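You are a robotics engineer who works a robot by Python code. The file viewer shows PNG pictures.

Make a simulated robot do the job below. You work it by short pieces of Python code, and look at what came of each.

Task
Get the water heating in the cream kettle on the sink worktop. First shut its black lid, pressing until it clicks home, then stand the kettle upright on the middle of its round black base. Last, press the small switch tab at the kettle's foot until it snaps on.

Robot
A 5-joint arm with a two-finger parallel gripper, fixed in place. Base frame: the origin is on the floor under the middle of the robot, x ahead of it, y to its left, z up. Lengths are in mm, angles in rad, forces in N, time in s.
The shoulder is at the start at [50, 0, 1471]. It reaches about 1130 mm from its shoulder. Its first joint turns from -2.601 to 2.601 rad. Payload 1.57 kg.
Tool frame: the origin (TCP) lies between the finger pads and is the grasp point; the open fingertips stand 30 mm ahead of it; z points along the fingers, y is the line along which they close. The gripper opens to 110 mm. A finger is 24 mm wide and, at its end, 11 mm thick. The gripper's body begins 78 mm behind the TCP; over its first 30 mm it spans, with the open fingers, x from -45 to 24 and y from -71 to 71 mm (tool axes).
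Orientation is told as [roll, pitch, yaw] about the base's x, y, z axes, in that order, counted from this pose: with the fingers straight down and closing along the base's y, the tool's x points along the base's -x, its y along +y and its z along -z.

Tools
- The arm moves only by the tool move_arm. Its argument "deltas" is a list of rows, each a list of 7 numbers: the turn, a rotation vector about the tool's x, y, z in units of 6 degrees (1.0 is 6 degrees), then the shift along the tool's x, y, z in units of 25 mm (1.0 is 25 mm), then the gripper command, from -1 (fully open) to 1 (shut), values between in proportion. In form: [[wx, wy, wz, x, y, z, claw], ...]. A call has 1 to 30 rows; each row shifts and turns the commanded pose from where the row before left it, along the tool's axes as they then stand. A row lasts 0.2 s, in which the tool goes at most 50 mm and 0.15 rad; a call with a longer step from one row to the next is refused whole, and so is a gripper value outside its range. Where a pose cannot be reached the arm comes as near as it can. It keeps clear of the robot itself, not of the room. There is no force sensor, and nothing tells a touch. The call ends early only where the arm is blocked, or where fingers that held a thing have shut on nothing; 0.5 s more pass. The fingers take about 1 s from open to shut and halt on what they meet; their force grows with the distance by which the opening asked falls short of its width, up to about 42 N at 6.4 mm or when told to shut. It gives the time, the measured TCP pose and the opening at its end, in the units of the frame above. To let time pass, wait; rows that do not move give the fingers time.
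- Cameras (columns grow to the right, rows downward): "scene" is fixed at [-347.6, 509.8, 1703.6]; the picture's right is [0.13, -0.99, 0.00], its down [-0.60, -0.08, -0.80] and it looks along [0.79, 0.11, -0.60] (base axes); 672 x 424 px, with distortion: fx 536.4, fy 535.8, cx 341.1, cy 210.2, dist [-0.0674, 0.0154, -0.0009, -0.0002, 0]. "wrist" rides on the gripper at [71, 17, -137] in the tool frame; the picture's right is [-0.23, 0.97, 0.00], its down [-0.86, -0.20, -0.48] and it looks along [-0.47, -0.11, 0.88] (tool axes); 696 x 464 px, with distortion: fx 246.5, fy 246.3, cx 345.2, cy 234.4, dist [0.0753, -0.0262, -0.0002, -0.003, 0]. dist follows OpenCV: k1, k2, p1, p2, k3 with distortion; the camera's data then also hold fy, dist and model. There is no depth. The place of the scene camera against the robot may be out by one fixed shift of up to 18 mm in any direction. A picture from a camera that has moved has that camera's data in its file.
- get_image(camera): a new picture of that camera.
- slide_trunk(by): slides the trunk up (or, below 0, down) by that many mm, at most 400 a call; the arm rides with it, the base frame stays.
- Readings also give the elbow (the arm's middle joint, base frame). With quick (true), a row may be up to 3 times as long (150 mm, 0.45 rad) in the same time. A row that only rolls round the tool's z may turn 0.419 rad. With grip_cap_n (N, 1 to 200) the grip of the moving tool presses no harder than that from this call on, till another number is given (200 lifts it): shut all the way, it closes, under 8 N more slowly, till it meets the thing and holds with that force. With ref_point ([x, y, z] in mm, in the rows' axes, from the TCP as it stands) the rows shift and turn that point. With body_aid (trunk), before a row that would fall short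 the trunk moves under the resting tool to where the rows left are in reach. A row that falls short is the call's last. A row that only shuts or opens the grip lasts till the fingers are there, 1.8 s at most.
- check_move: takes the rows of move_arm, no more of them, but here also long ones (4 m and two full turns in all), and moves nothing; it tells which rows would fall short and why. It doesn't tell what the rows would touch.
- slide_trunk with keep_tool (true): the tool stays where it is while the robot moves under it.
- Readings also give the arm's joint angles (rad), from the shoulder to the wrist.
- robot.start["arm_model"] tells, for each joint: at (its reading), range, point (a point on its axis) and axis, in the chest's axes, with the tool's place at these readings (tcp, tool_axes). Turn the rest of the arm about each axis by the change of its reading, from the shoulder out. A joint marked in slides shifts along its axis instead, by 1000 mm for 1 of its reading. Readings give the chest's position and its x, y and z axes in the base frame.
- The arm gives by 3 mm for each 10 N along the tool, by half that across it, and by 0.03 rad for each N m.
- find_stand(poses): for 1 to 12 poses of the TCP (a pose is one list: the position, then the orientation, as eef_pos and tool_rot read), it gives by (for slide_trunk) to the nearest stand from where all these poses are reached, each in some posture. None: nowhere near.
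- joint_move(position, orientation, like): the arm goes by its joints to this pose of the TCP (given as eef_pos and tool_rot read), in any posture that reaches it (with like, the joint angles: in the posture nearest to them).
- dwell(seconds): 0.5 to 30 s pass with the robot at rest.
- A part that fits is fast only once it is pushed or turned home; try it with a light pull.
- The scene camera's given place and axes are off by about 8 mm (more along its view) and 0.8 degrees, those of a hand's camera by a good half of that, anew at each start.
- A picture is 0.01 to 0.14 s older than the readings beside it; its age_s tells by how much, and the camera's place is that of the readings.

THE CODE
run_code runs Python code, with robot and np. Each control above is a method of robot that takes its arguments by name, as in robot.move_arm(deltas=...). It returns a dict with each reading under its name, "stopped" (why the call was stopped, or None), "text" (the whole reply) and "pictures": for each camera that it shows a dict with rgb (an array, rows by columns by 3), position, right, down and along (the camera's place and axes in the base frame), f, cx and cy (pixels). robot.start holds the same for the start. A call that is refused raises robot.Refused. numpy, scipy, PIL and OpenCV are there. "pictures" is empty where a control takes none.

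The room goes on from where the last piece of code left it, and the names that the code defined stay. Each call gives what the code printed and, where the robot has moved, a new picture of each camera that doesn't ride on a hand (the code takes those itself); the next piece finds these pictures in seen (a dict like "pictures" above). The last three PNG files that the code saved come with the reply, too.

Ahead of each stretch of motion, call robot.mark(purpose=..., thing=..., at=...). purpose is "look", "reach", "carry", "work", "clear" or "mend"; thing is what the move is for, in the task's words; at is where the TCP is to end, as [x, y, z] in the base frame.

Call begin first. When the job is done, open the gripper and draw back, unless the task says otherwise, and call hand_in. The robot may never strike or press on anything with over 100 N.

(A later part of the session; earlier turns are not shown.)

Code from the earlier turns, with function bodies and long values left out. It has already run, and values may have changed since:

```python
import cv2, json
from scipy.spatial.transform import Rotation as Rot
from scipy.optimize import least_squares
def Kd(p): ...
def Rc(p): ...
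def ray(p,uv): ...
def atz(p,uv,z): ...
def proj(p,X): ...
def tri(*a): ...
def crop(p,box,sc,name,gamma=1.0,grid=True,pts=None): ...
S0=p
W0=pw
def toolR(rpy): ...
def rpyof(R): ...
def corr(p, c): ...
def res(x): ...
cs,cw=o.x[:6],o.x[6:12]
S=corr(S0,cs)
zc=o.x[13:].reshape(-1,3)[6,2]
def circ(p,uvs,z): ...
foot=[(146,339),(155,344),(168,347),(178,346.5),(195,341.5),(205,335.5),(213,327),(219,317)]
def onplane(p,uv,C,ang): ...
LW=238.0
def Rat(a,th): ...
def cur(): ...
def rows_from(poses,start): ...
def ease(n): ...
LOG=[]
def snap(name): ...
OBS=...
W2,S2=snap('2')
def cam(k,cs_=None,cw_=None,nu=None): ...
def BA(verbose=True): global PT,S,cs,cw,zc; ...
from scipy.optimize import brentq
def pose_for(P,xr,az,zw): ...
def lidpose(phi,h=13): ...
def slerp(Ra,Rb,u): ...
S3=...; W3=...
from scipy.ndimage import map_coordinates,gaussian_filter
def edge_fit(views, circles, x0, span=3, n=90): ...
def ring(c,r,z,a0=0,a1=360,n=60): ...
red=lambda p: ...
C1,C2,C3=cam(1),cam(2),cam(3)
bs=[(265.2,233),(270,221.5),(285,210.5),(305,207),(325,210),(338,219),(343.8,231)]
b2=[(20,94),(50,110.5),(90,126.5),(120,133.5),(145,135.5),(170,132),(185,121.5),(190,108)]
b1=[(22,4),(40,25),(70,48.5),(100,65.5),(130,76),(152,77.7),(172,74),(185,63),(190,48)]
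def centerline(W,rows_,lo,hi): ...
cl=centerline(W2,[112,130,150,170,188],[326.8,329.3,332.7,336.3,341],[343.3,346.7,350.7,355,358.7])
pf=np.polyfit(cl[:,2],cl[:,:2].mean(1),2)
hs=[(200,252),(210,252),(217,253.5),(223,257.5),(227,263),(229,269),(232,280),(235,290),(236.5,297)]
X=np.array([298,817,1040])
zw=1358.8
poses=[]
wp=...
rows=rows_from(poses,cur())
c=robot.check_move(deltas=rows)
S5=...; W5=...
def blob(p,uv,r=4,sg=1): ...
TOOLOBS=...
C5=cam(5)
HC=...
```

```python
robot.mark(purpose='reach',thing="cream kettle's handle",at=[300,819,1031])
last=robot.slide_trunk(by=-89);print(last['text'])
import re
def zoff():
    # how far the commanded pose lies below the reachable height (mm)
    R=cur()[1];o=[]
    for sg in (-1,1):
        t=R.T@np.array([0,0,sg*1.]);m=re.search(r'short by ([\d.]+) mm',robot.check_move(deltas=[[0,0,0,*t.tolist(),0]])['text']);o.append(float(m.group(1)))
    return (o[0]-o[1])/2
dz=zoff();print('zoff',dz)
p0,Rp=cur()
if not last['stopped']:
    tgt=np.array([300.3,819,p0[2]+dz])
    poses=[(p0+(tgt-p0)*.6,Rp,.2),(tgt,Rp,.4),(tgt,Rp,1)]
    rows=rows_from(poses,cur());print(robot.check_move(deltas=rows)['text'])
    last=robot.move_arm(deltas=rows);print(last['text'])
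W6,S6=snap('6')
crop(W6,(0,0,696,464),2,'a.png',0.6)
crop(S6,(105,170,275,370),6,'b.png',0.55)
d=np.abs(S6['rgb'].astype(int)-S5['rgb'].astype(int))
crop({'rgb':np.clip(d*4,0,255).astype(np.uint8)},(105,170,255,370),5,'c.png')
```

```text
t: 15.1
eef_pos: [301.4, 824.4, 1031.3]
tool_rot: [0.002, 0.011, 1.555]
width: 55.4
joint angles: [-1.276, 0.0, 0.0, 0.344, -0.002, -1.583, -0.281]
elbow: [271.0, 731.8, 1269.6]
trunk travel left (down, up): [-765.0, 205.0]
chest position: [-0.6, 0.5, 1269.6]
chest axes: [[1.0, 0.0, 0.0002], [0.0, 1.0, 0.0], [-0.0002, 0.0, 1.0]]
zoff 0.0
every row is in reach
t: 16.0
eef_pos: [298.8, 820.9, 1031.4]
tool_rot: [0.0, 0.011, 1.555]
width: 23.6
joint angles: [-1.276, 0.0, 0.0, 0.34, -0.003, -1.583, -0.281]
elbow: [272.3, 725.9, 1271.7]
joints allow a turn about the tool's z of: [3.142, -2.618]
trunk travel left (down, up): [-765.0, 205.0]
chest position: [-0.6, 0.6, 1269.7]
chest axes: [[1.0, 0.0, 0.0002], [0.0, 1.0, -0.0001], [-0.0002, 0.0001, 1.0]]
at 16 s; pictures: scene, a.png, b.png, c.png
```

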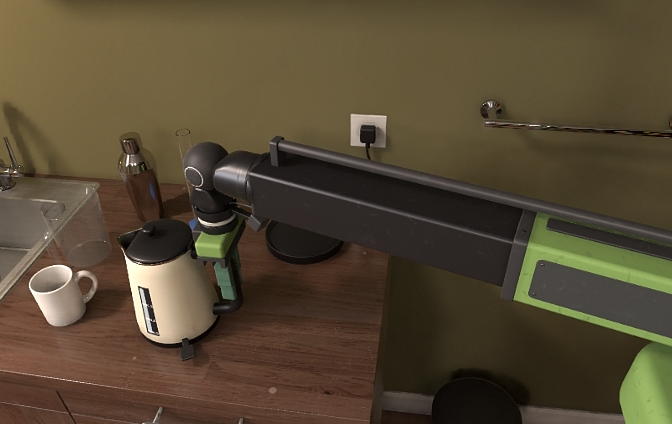

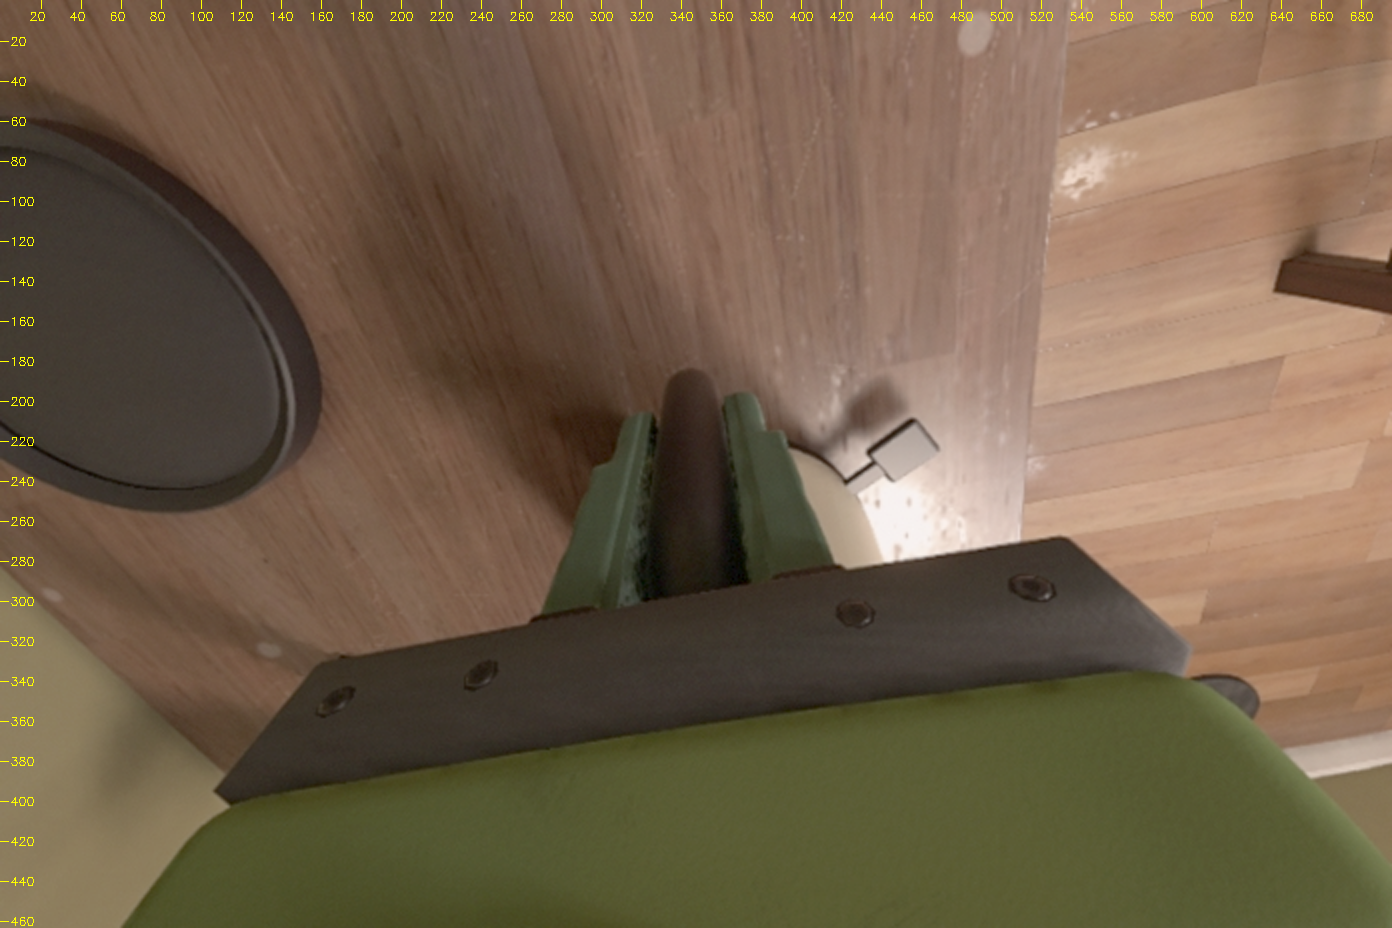

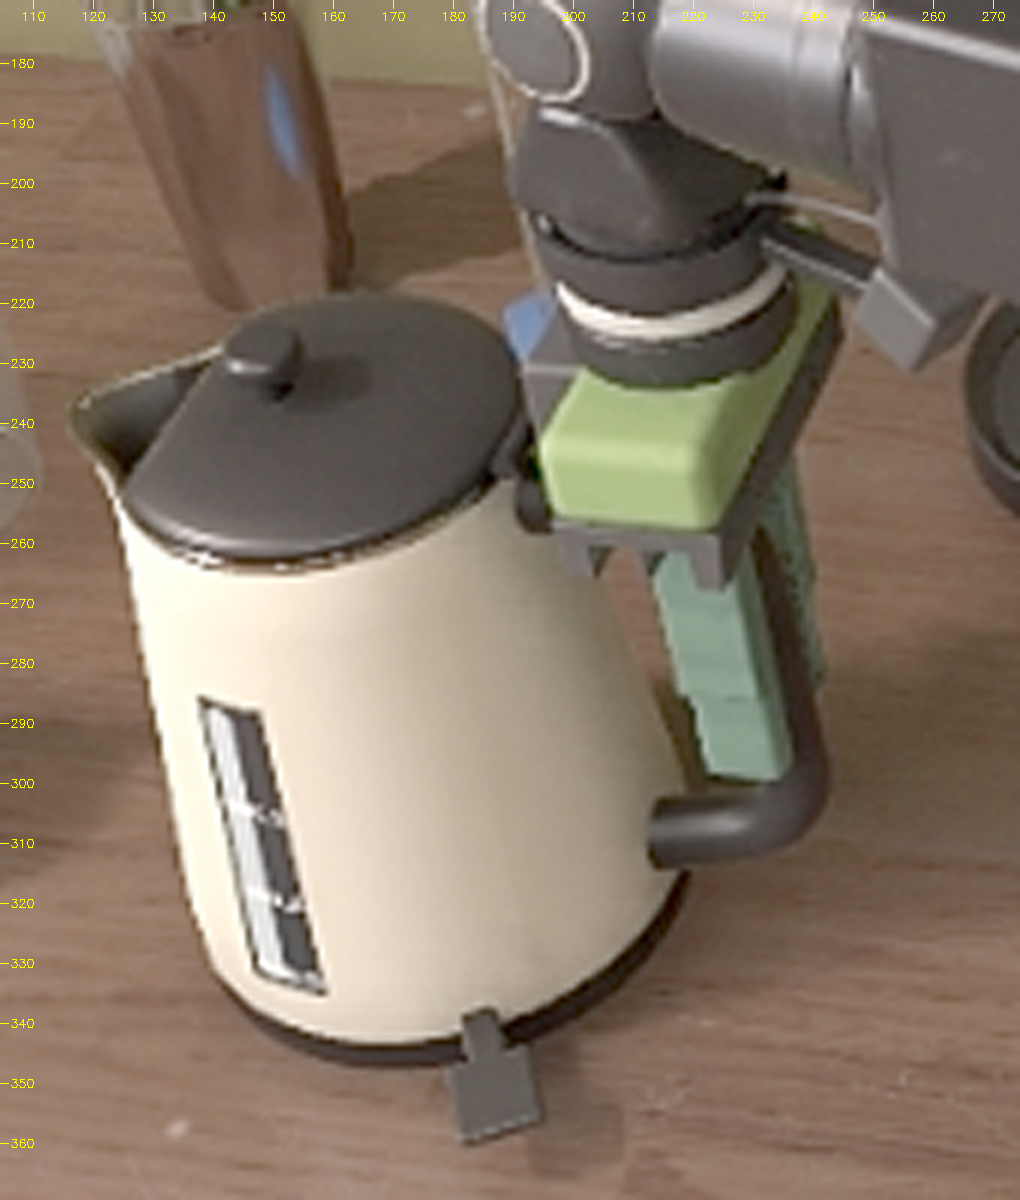

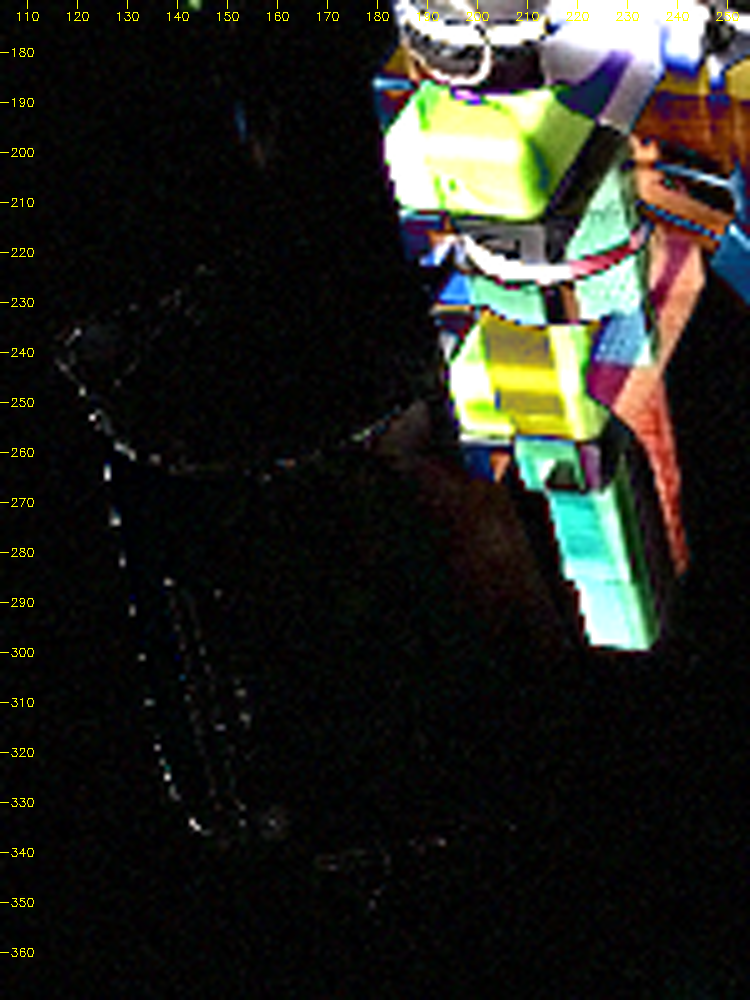

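```python
robot.mark(purpose='carry',thing="cream kettle",at=[567,623,1050])
last=robot.slide_trunk(by=60);print(last['text'])
W7,S7=snap('7')
crop(W7,(0,0,696,464),2,'a.png',0.6)
crop(S7,(90,140,275,370),5,'b.png',0.55)
```

```text
t: 17.2
eef_pos: [299.7, 819.3, 1095.5]
tool_rot: [0.005, 0.021, 1.559]
width: 23.5
joint angles: [-1.274, 0.0, 0.0, 0.342, -0.002, -1.592, -0.284]
elbow: [270.6, 726.5, 1334.5]
trunk travel left (down, up): [-825.0, 145.0]
chest position: [-0.1, 0.9, 1334.2]
chest axes: [[1.0, 0.0, -0.0001], [0.0, 1.0, -0.0006], [0.0001, 0.0006, 1.0]]
at 17 s; pictures: scene, a.png, b.png
```

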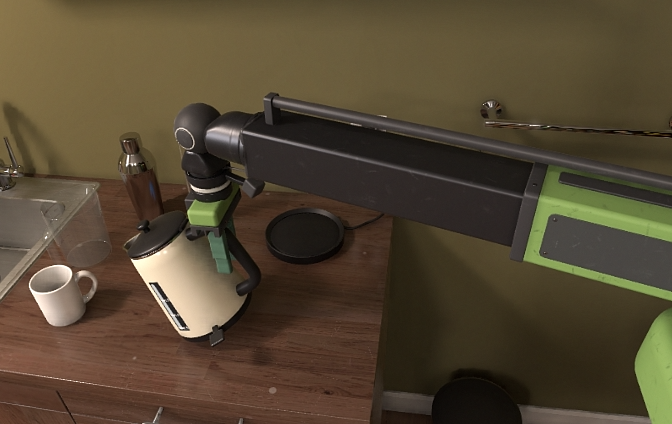

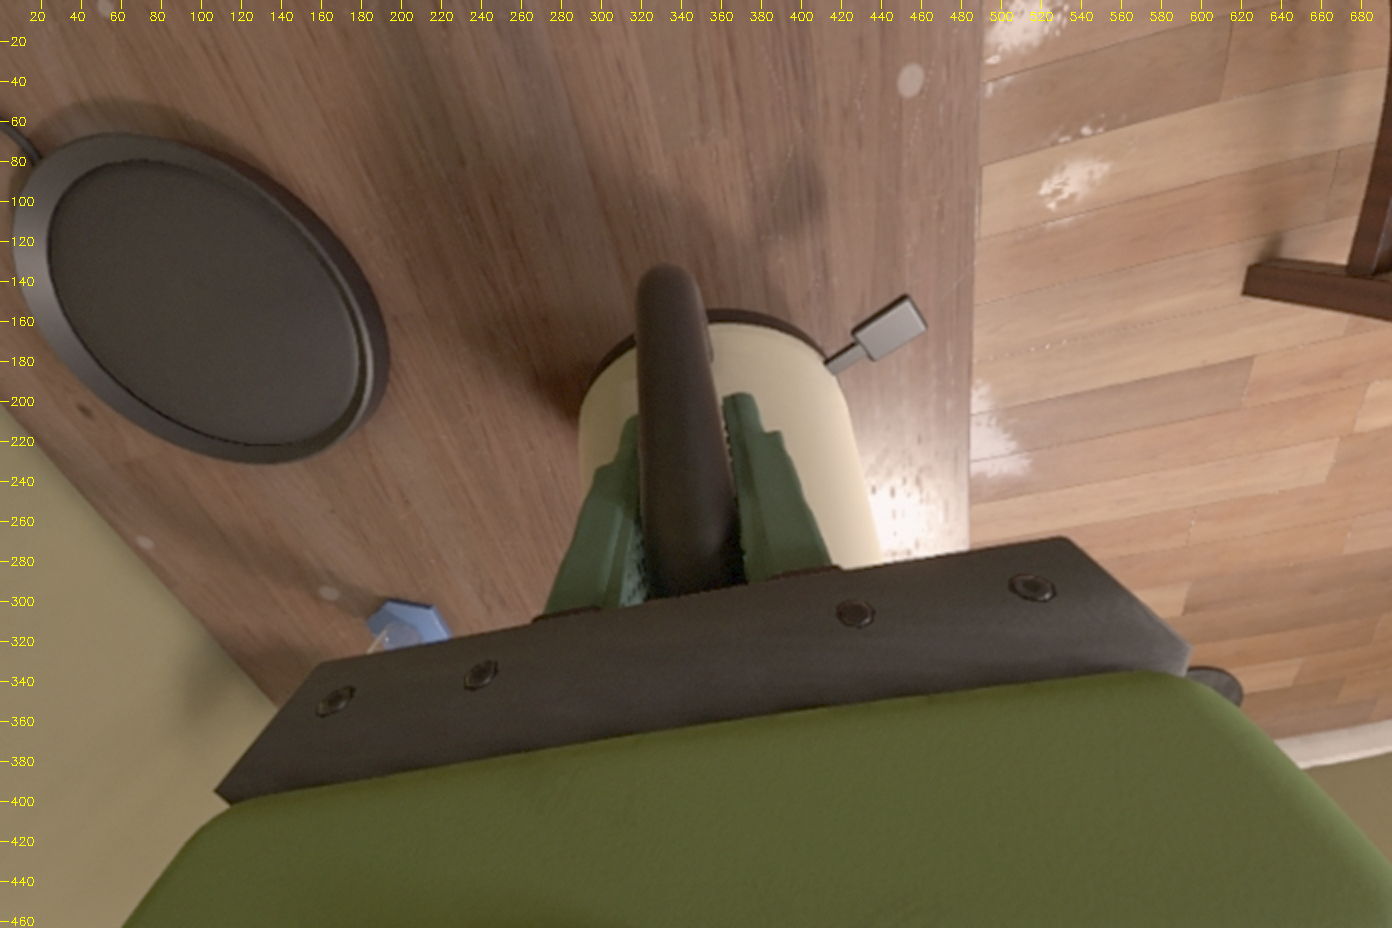

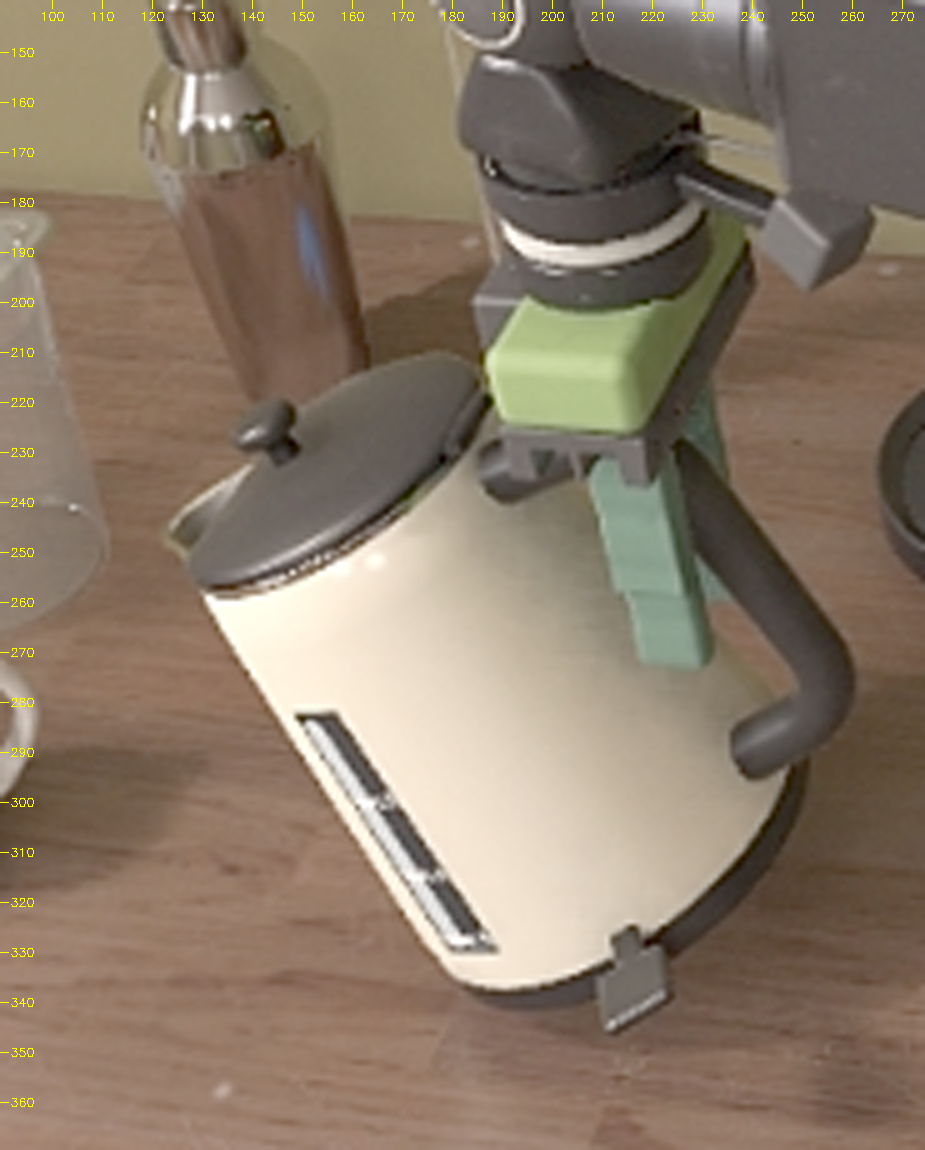

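```python
crop(W6,(400,190,490,260),10,'a.png',0.7)
crop(W7,(400,130,490,200),10,'b.png',0.7)
im=np.concatenate([S6['rgb'][270:370,130:230],S7['rgb'][270:370,130:230]],1)
crop({'rgb':im},(0,0,200,100),8,'c.png',0.8)
```

```text
at 17 s; pictures: a.png, b.png, c.png
```

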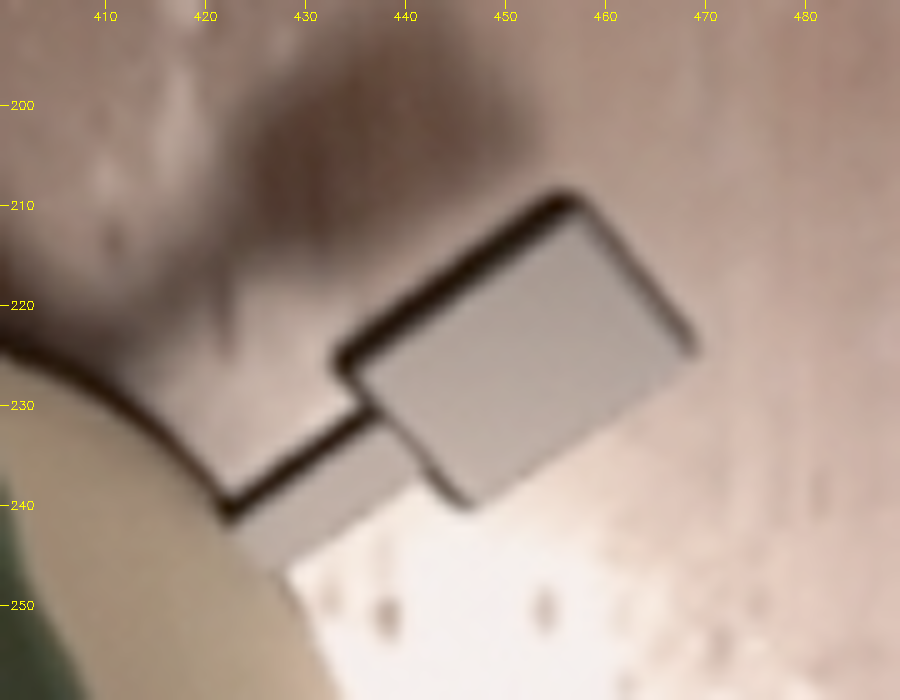

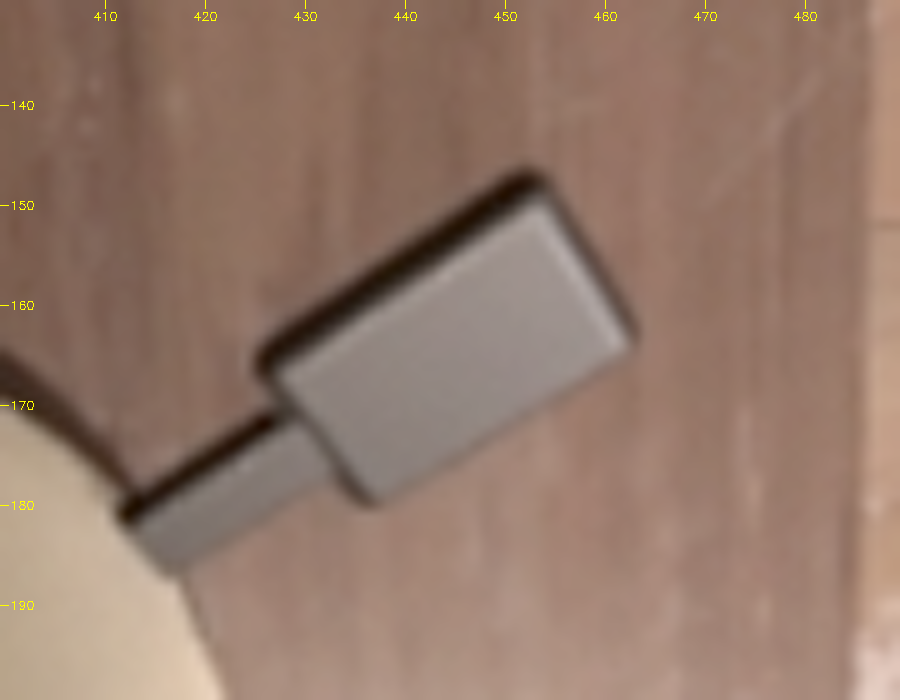

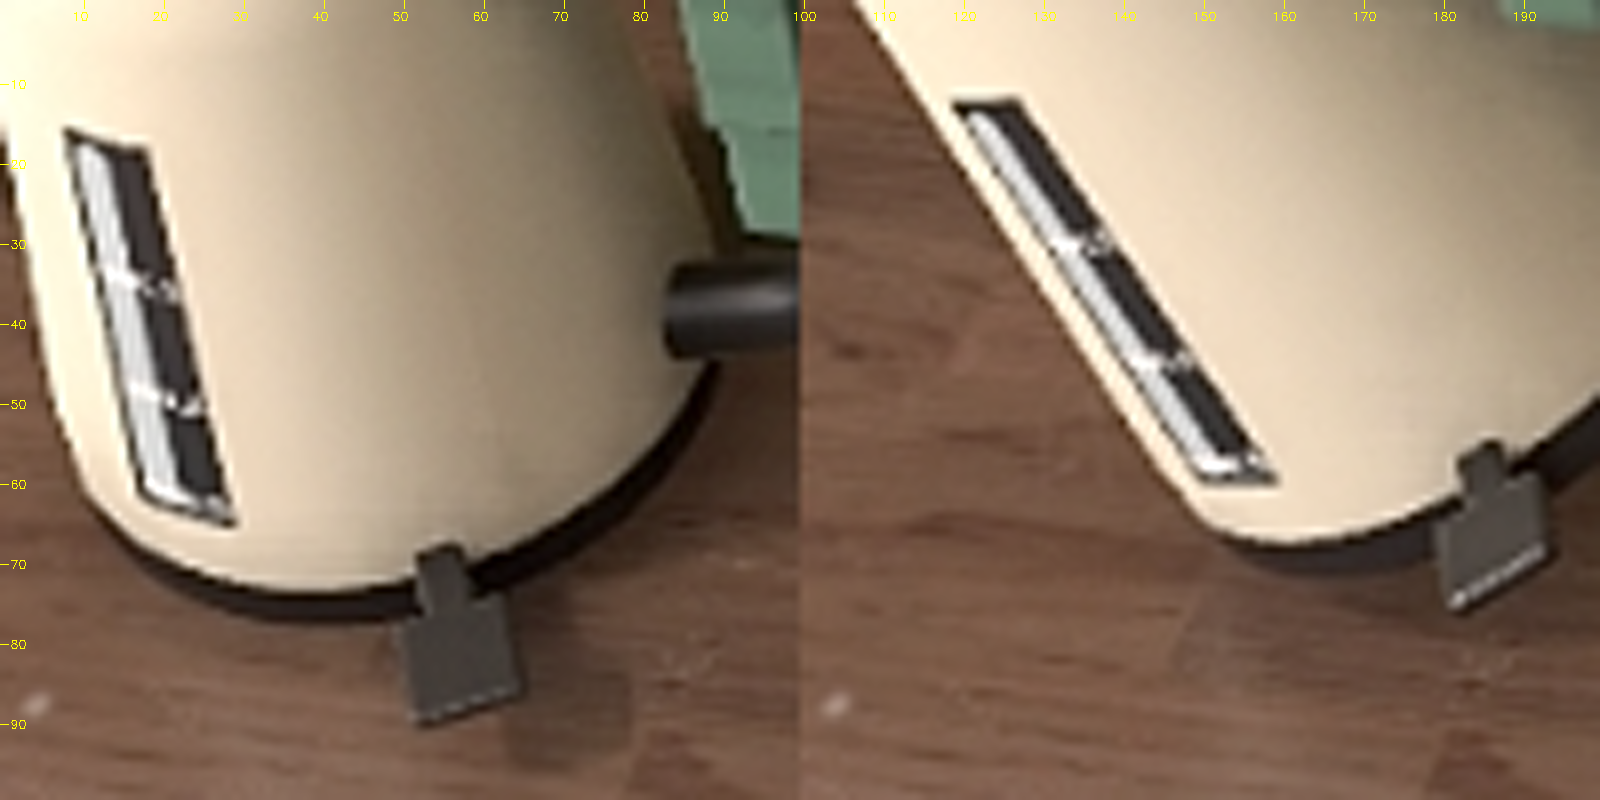

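```python
OBS['T_s1']+=[(6,(25.5,297)),(7,(72,271))];OBS['T_s2']+=[(6,blob(W6,(134.5,324),7)),(7,blob(W7,(164,296),7))]
OBS['T_s5']+=[(6,blob(W6,(486.5,18),13)),(7,blob(W7,(455,39.5),12))];OBS['T_knot']+=[(7,blob(W7,(42,204.5),6,-1))]
OBS['tabA']+=[(5,(441,193.5)),(6,(469,225))];OBS['tabB']+=[(5,(431.3,181.5)),(6,(457.2,210.3))]
OBS['tabC']=[('s',(179.2,347.3)),(5,(423.5,206.5)),(6,(446,240.7))];OBS['tabD']=[('s',(192.3,343.7)),(5,(414.5,195.3)),(6,(434.3,226.7))]
BA(False)
for n in ('tabA','tabB','tabC','tabD','hingeL','hingeR'): print(n,PT[n])
C5,C6,C7=cam(5),cam(6),cam(7)
print('foot',circ(S,foot,zc)[0],circ(C5,[(313,225),(317,214.5),(324,206.5),(331,201),(363,188.5),(372,188.3),(383,190.7)],zc+3)[0])
KC=np.array([301.8,941.3,zc])
def rad(z): return np.interp(z,[0,20,193],[77,78,59])
def onbody(uv):
    o,v=ray(S,uv);tt=np.arange(800,1200,.2);X=o+tt[:,None]*v;k=np.argmax(np.linalg.norm((X-KC)[:,:2],axis=1)<rad(X[:,2]-zc));return X[k]
KM={'g0':onbody((137.5,285.5)),'g1':onbody((148,287.8)),'g2':onbody((159,335)),'g3':onbody((147,332)),'tabroot':onbody((184.3,338))}
for n in ('tabA','tabB','tabC','tabD','hingeL','hingeR'): KM[n]=PT[n]
r_,z_=onplane(S,(148.3,228.5),KC,np.radians(89));KM['knob']=KC+[r_*.017,r_,z_]
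r_,z_=onplane(S,(116,240),KC,np.radians(89));KM['spout']=KC+[r_*.017,r_,z_]
KM={k:v-KC for k,v in KM.items()};print(KM)
def kfit(obs,x0):
    f=lambda x:np.concatenate([proj(C,x[:3]+Rot.from_rotvec(x[3:]).apply(KM[n]))[0]-uv for C,n,uv in obs])
    o=least_squares(f,x0,x_scale='jac',loss='soft_l1');return o.x,o.fun.reshape(-1,2).round(1).tolist()
ob=[(S,'g0',(148.3,282)),(S,'g1',(156.8,281.7)),(S,'g2',(189.3,330)),(S,'g3',(179.5,329.8)),(S,'tabroot',(214.3,325.2)),(S,'tabA',(211.3,345.3)),(S,'tabB',(223,337.7)),(S,'tabC',(209,333.5)),(S,'knob',(142.3,224.5)),(S,'hingeL',(179,229.7)),(S,'hingeR',(186,219.5)),
(C7,'tabA',(463,164)),(C7,'tabB',(453.5,148.5)),(C7,'tabC',(436.3,180.5)),(C7,'tabD',(426.3,167))]
x7,e=kfit(ob,np.r_[KC,-.4,0,0]);print(x7,np.degrees(x7[3:]),e)
R7=Rot.from_rotvec(x7[3:]).as_matrix()
B=x7[:3]+ring((0,0),77,0)@R7.T;print('lowest',B[B[:,2].argmin()],zc)
# relative motion in tool frame
T6,T7=LOG[6]['T'],LOG[7]['T']
Rr=T7[1].T@R7@T6[1];tr=T7[1].T@(x7[:3]-T7[0])-Rr@(T6[1].T@(KC-T6[0]))
print(np.degrees(Rot.from_matrix(Rr).as_rotvec()),'pivot (tool x,z)',np.linalg.solve((np.eye(3)-Rr)[np.ix_([0,2],[0,2])],tr[[0,2]]))
for v in ([-11.5,0,30],[11.5,0,30],[-24,0,-78],[24,0,-78]): print(v,R7.T@(T7[0]+T7[1]@v-x7[:3]))
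```

```text
cost 33.878421308447955 cs [-7.542  5.079 -2.344 -0.001 -0.014  0.004] cw [-1.683 -2.854  3.042 -0.     0.003 -0.007] hw 11.257594495767972 zc 910.0139074910483 +- 1.0193013975257974
{0: array([-0.304, -0.79 ,  0.325,  0.003,  0.001, -0.001]), 1: array([-0.164, -0.051, -0.199,  0.001, -0.004,  0.   ]), 2: array([ 0.597,  0.443, -0.513, -0.001,  0.001,  0.001]), 3: array([-0.767, -0.44 , -0.522, -0.001, -0.001, -0.001]), 4: array([ 0., -0., -0.,  0., -0.,  0.]), 5: array([-0.03 ,  0.286,  0.179, -0.001,  0.001, -0.   ]), 6: array([-0.863, -0.082,  0.536,  0.001, -0.001, -0.   ]), 7: array([ 0.194, -0.047, -0.439,  0.001,  0.   ,  0.   ])}
tabA [186.059 887.601 933.221]
tabB [197.675 867.442 934.465]
tabC [209.914 900.516 934.358]
tabD [220.767 880.366 935.233]
hingeL [ 286.009  877.642 1108.635]
hingeR [ 314.008  878.115 1107.649]
foot [303.259 941.301  77.953] [299.851 948.16   86.527]
{'g0': array([-59.97 ,  24.517, 139.852]), 'g1': array([-64.543,   2.438, 141.969]), 'g2': array([-76.541,   2.945,  32.622]), 'g3': array([-70.906,  29.664,  29.7  ]), 'tabroot': array([-67.061, -39.704,  20.466]), 'tabA': array([-115.741,  -53.699,   23.207]), 'tabB': array([-104.125,  -73.858,   24.451]), 'tabC': array([-91.886, -40.784,  24.345]), 'tabD': array([-81.033, -60.934,  25.22 ]), 'hingeL': array([-15.791, -63.658, 198.621]), 'hingeR': array([ 12.208, -63.185, 197.635]), 'knob': array([  0.202,  11.9  , 219.7  ]), 'spout': array([  1.411,  83.   , 184.7  ])}
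[302.485 864.583 942.11   -0.406  -0.013   0.001] [-23.248  -0.727   0.042] [[0.3, 1.0], [0.0, -0.1], [0.4, -1.1], [0.4, 0.1], [0.3, 0.2], [0.0, -0.1], [-0.1, -0.2], [0.3, 1.4], [-0.7, -0.0], [0.8, -0.3], [0.1, -0.1], [-0.4, -0.5], [-0.1, 0.4], [0.3, 0.3], [0.6, 0.7]]
lowest [300.576 935.299 911.703] 910.0139074910483
[ 1.327 22.663  0.258] pivot (tool x,z) [ -4.258 -46.465]
[-11.5, 0, 30] [ -1.415 -80.236  99.598]
[11.5, 0, 30] [  -1.755 -101.554   90.969]
[-24, 0, -78] [   0.662 -109.191  204.371]
[24, 0, -78] [  -0.048 -153.679  186.364]
at 17 s; pictures: none, as the robot has not moved
```

```python
PIV=np.array([-4.3,0,-46.5])
p0,Rp=cur();zw=(p0-LW*Rp[:,2])[2]+zoff();piv0=p0+Rp@PIV;print(zw,piv0)
def pivpose(xy,R,zw):
    p=np.r_[xy,0]-R@PIV;p[2]=zw+LW*R[2,2];return p
poses=[]
for u in ease(9):
    R=slerp(Rp,Rat(89.3,19),u);poses.append((pivpose(piv0[:2]+u*np.array([0,-15]),R,zw),R,1))
rows=rows_from(poses,cur())
c=robot.check_move(deltas=rows);print(c['text'])
if 'would fall short' not in c['text']:
    robot.mark(purpose='mend',thing="cream kettle",at=poses[-1][0].round().tolist())
    last=robot.move_arm(deltas=rows);print(last['text']);print(poses[-1][0],rpyof(poses[-1][1]))
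    W8,S8=snap('8')
    crop(W8,(0,0,696,464),2,'a.png',0.6)
    crop(S8,(100,140,300,370),5,'b.png',0.55)
    crop(W8,(380,90,490,200),9,'c.png',0.7)
```

```text
1333.4445485907347 [ 299.995  824.572 1141.899]
every row is in reach
t: 19.5
eef_pos: [300.8, 821.3, 1105.5]
tool_rot: [-0.005, -0.321, 1.56]
width: 24.0
joint angles: [-1.248, 0.0, 0.0, 0.265, 0.098, -1.265, -0.326]
elbow: [268.7, 651.5, 1330.9]
joints allow a turn about the tool's z of: [3.316, -2.618]
trunk travel left (down, up): [-825.0, 145.0]
chest position: [0.4, 1.4, 1333.4]
chest axes: [[1.0, 0.0, -0.0003], [0.0, 1.0, -0.0013], [0.0003, 0.0013, 1.0]]
[ 300.13   820.645 1108.411] [ 0.    -0.332  1.559]
at 20 s; pictures: scene, a.png, b.png, c.png
```

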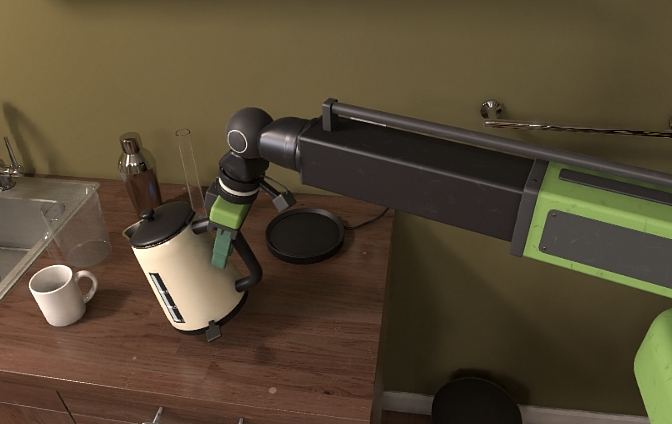

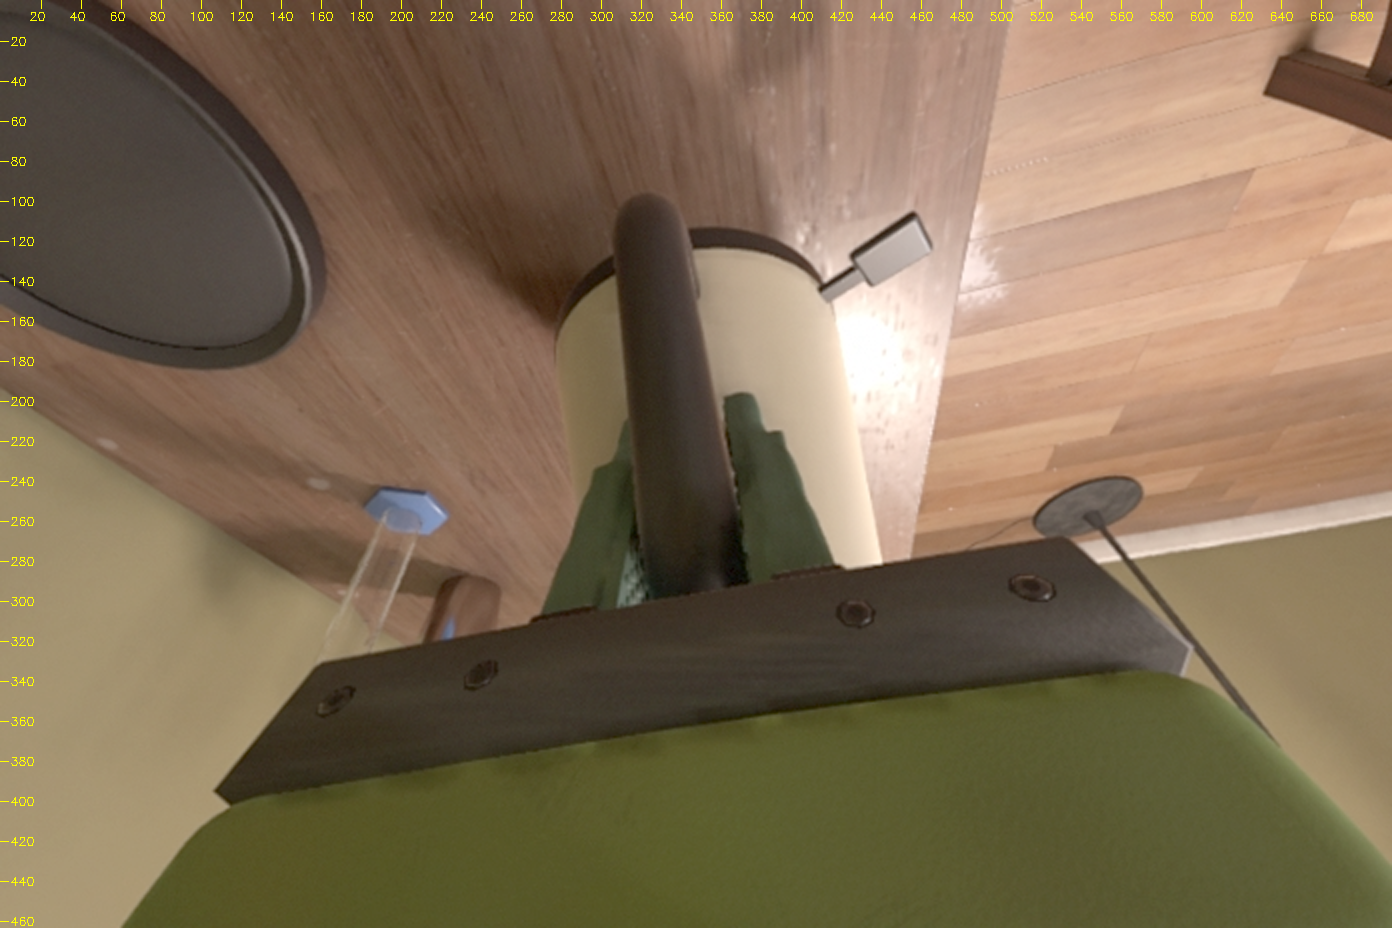

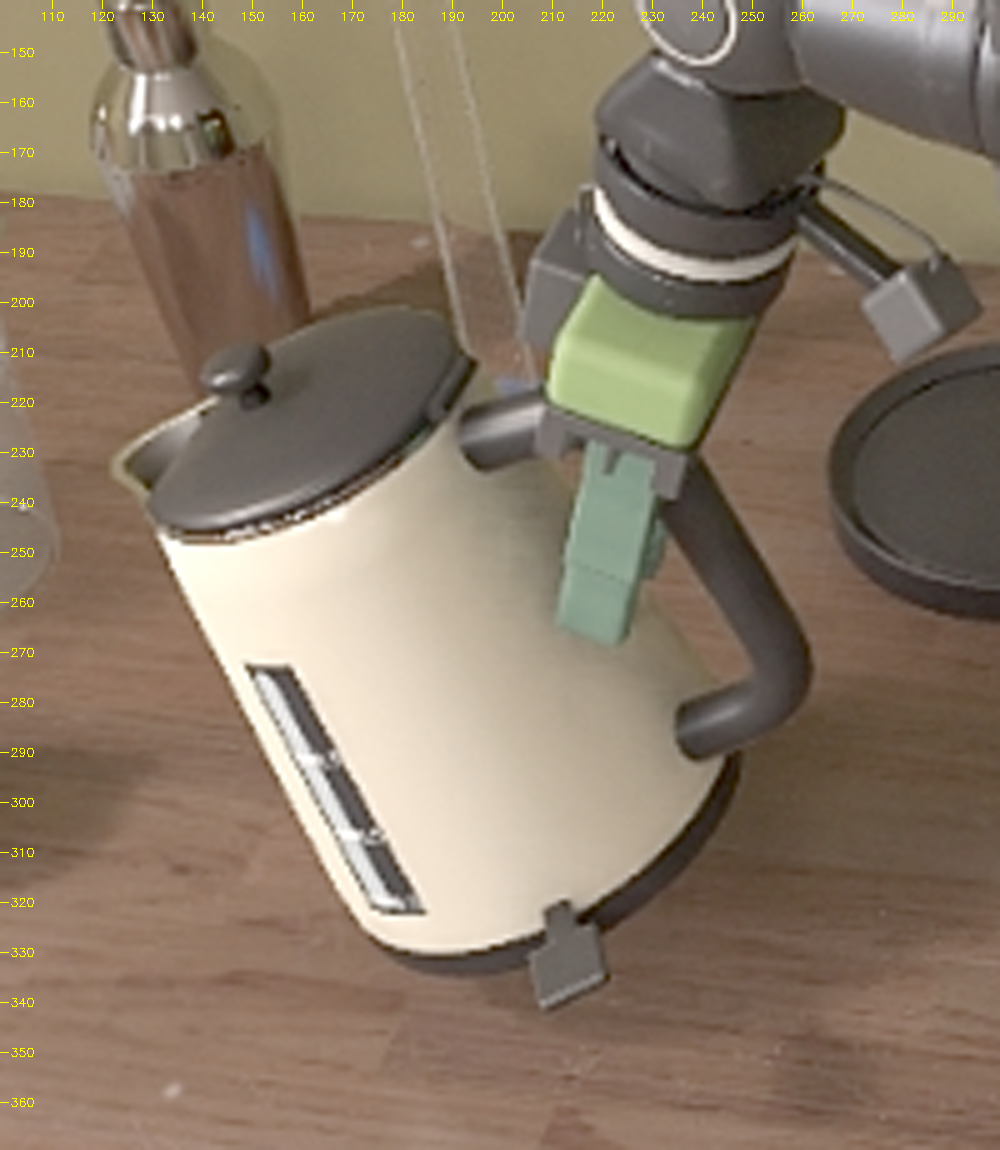

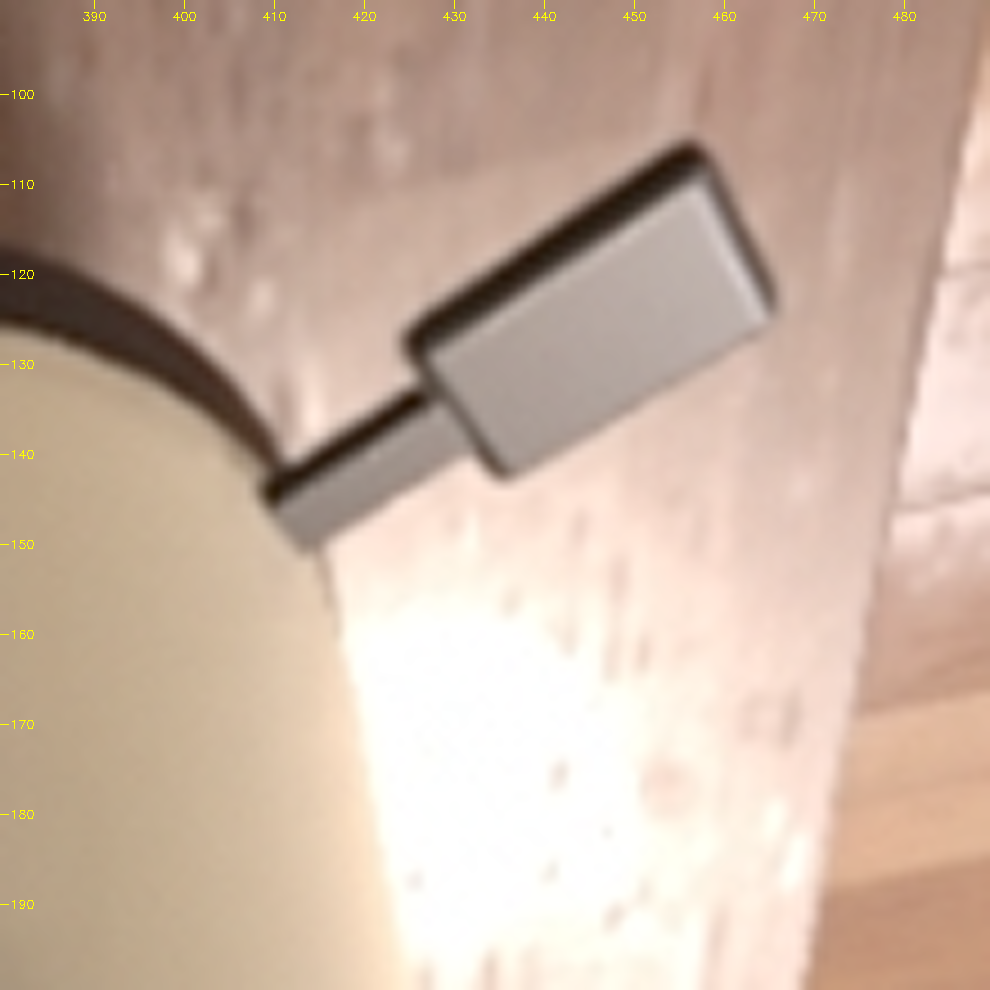

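```python
C8=cam(8)
ob=[(S,'g0',(148.5,272.2)),(S,'g1',(157.5,272.7)),(S,'g2',(185,322.5)),(S,'g3',(174.3,321.7)),(S,'tabroot',(210.7,320)),(S,'tabA',(208,340.7)),(S,'tabB',(220.7,334.3)),(S,'tabC',(205.3,328.8)),(S,'knob',(146.7,213.3)),(S,'hingeL',(186,222.5)),(S,'hingeR',(193,212)),(S,'spout',(121.7,232.7)),
(C8,'tabA',(465.5,125)),(C8,'tabB',(457.5,108)),(C8,'tabC',(435.3,143)),(C8,'tabD',(426,129))]
x8,e=kfit(ob,x7);print(x8,np.degrees(x8[3:]),e)
def report(x,T):
    R=Rot.from_rotvec(x[3:]).as_matrix()
    B=x[:3]+ring((0,0),77,0)@R.T;print('lowest',B[B[:,2].argmin()],'axis',R[:,2])
    print('rel',np.degrees(Rot.from_matrix(T[1].T@R@T6[1]).as_rotvec()))
    for v in ([-11.5,0,30],[-4.3,0,-46.5],[-24,0,-78],[24,0,-78]): print(v,R.T@(T[0]+T[1]@v-x[:3]))
    print('handle in tool',((x[:3]+(HC+[0,-.7,.7]-KC)@R.T-T[0])@T[1]).round(1).tolist())
report(x7,T7);report(x8,LOG[8]['T'])
wq=robot.get_image(camera='wrist')['pictures']['wrist']
print(cv2.phaseCorrelate(np.float32(W8['rgb'][95:160,400:480,1]),np.float32(wq['rgb'][95:160,400:480,1])))
# base circle
b5=[(27.3,110),(31,86),(45,68.5),(62,62),(80,60.7),(100,63),(33,141),(48,169),(70,192),(95,208),(120,217),(145,219),(168,215),(185,205.5)]
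def f(x):
    return np.concatenate([np.array([np.linalg.norm(atz(C,uv,zc+x[3])[:2]-x[:2])-x[2] for uv in L]) for C,L in ((S,bs),(cam(1),b1),(cam(2),b2),(cam(5),b5))])
o=least_squares(f,[569,745,88,24]);print('base rim',o.x,np.abs(o.fun).max())
i5=[(43.5,115),(47,94),(60,80.5),(85,73.7),(50,145),(70,175),(100,198),(125,207.5),(145,209.7),(170,205.5),(185,191),(189,168)]
i2=[(24,81),(50,98.5),(90,117),(120,125),(140,127),(165,123.5),(178,113),(182,100)]
is_=[(270,235),(275,224),(285,216.5),(305,212.5),(322,215),(335,224),(339,233)]
def f(x):
    return np.concatenate([np.array([np.linalg.norm(atz(C,uv,zc+x[3])[:2]-x[:2])-x[2] for uv in L]) for C,L in ((S,is_),(cam(2),i2),(cam(5),i5))])
o=least_squares(f,[569,745,78,18]);print('base floor',o.x,np.abs(o.fun).max())
```

```text
[304.661 873.88  958.419  -0.284  -0.028  -0.002] [-16.262  -1.615  -0.138] [[0.0, 0.9], [0.3, 0.0], [0.1, -1.0], [-0.1, -0.4], [0.2, -0.0], [0.1, -0.1], [-0.3, -0.5], [0.5, 0.8], [-0.5, -0.2], [0.9, 0.1], [-0.0, 0.4], [1.1, 1.1], [-0.2, -1.0], [-0.3, 0.3], [0.5, 0.7], [0.6, 1.1]]
lowest [300.576 935.299 911.703] axis [-0.012  0.395  0.919]
rel [ 1.327 22.663  0.258]
[-11.5, 0, 30] [ -1.415 -80.236  99.598]
[-4.3, 0, -46.5] [  -0.181 -115.625  167.79 ]
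[-24, 0, -78] [   0.662 -109.191  204.371]
[24, 0, -78] [  -0.048 -153.679  186.364]
handle in tool [[-45.8, 1.0, -39.5], [-29.2, 1.7, -49.4], [-16.9, 2.0, -52.7], [-5.0, 1.9, -48.8], [4.6, 1.5, -39.4], [11.4, 0.9, -26.6], [23.0, 0.0, -2.1], [34.5, -0.3, 20.2], [41.6, -0.5, 36.8]]
lowest [294.93  947.129 936.765] axis [-0.027  0.28   0.96 ]
rel [ 1.621 35.26   0.048]
[-11.5, 0, 30] [ -0.101 -65.162 108.381]
[-4.3, 0, -46.5] [   1.113 -114.578  167.208]
[-24, 0, -78] [   2.08 -116.28  204.31]
[24, 0, -78] [   1.089 -155.767  177.036]
handle in tool [[-42.7, 2.3, -31.6], [-28.7, 3.1, -45.0], [-17.4, 3.4, -50.8], [-5.0, 3.2, -49.7], [6.5, 2.7, -42.5], [15.9, 2.1, -31.6], [32.6, 1.1, -10.2], [48.6, 0.6, 9.1], [59.2, 0.4, 23.7]]
((-0.012441507377936034, 0.035441870130135555), 0.9921701144840982)
base rim [569.407 744.215  89.852  21.481] 3.0024914141994827
base floor [568.435 744.314  79.08   14.465] 2.770974446077105
at 20 s; pictures: none, as the robot has not moved
```

```python
# wrist camera in the tool frame (mean of the readings)
cp=np.mean([(L['w']['position']-L['T'][0])@L['T'][1] for L in LOG],0);cR=np.mean([Rc(L['w'])@L['T'][1] for L in LOG],0)
WT=dict(W0);WT['position']=cp;WT['right'],WT['down'],WT['along']=cR;WT=corr(WT,cw)
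HM=HC+[0,-.7,.7]-KC;HM[:,0]=HM[:,1]*0.0135
from scipy.interpolate import interp1d
HD=interp1d(np.arange(9),HM,axis=0,kind='quadratic')(np.linspace(3,8,80))
def hres(C,x,cl):
    q=proj(C,x[:3]+Rot.from_rotvec(x[3:]).apply(HD));k=np.argsort(q[:,1]);return np.interp(cl[:,2],q[k,1],q[k,0])-cl[:,:2].mean(1)
cl8=centerline(W8,[150,170,190,205],[309,310.5,312.5,314],[351,354,358,360.5]);print(cl8)
print('handle residual, free fit',hres(C8,x8,cl8))
def f(x,C=C8,ob=ob,cl=cl8):
    return np.concatenate([np.concatenate([proj(Cc,x[:3]+Rot.from_rotvec(x[3:]).apply(KM[n]))[0]-uv for Cc,n,uv in ob]),hres(C,x,cl)])
o=least_squares(f,x8,x_scale='jac',loss='soft_l1');x8b=o.x;print(x8b,np.degrees(x8b[3:]),o.fun.round(1))
def kpts(x):
    P=np.r_[ring((0,0),77.5,0,n=72),ring((0,0),59.3,192,n=60),HM,np.array(list(KM.values()))];return x[:3]+Rot.from_rotvec(x[3:]).apply(P)
crop(W8,(260,80,480,310),5,'a.png',0.6,pts=proj(C8,kpts(x8b)))
crop(S8,(100,180,280,350),6,'b.png',0.6,pts=proj(S,kpts(x8b)))
crop(W5,(280,140,460,310),6,'c.png',0.6,pts=proj(C5,kpts(np.r_[KC,0,0,0])))
```

```text
[[308.5 348.2 150. ]
 [310.4 351.8 170. ]
 [312.2 355.4 190. ]
 [313.6 358.4 205. ]]
handle residual, free fit [0.281 1.14  2.072 2.552]
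[304.297 873.776 957.267  -0.288  -0.019  -0.001] [-16.499  -1.072  -0.066] [ 0.1  0.9  0.4 -0.1  0.1 -0.8 -0.  -0.1  0.2  0.1  0.  -0.2 -0.3 -0.6  0.5  0.8 -0.4 -0.1  0.9 -0.1  0.   0.3  1.4  1.5 -0.1 -0.8 -0.3  0.4  0.5  0.7  0.6
  1.1 -0.9 -0.3  0.4  0.6]
at 20 s; pictures: a.png, b.png, c.png
```

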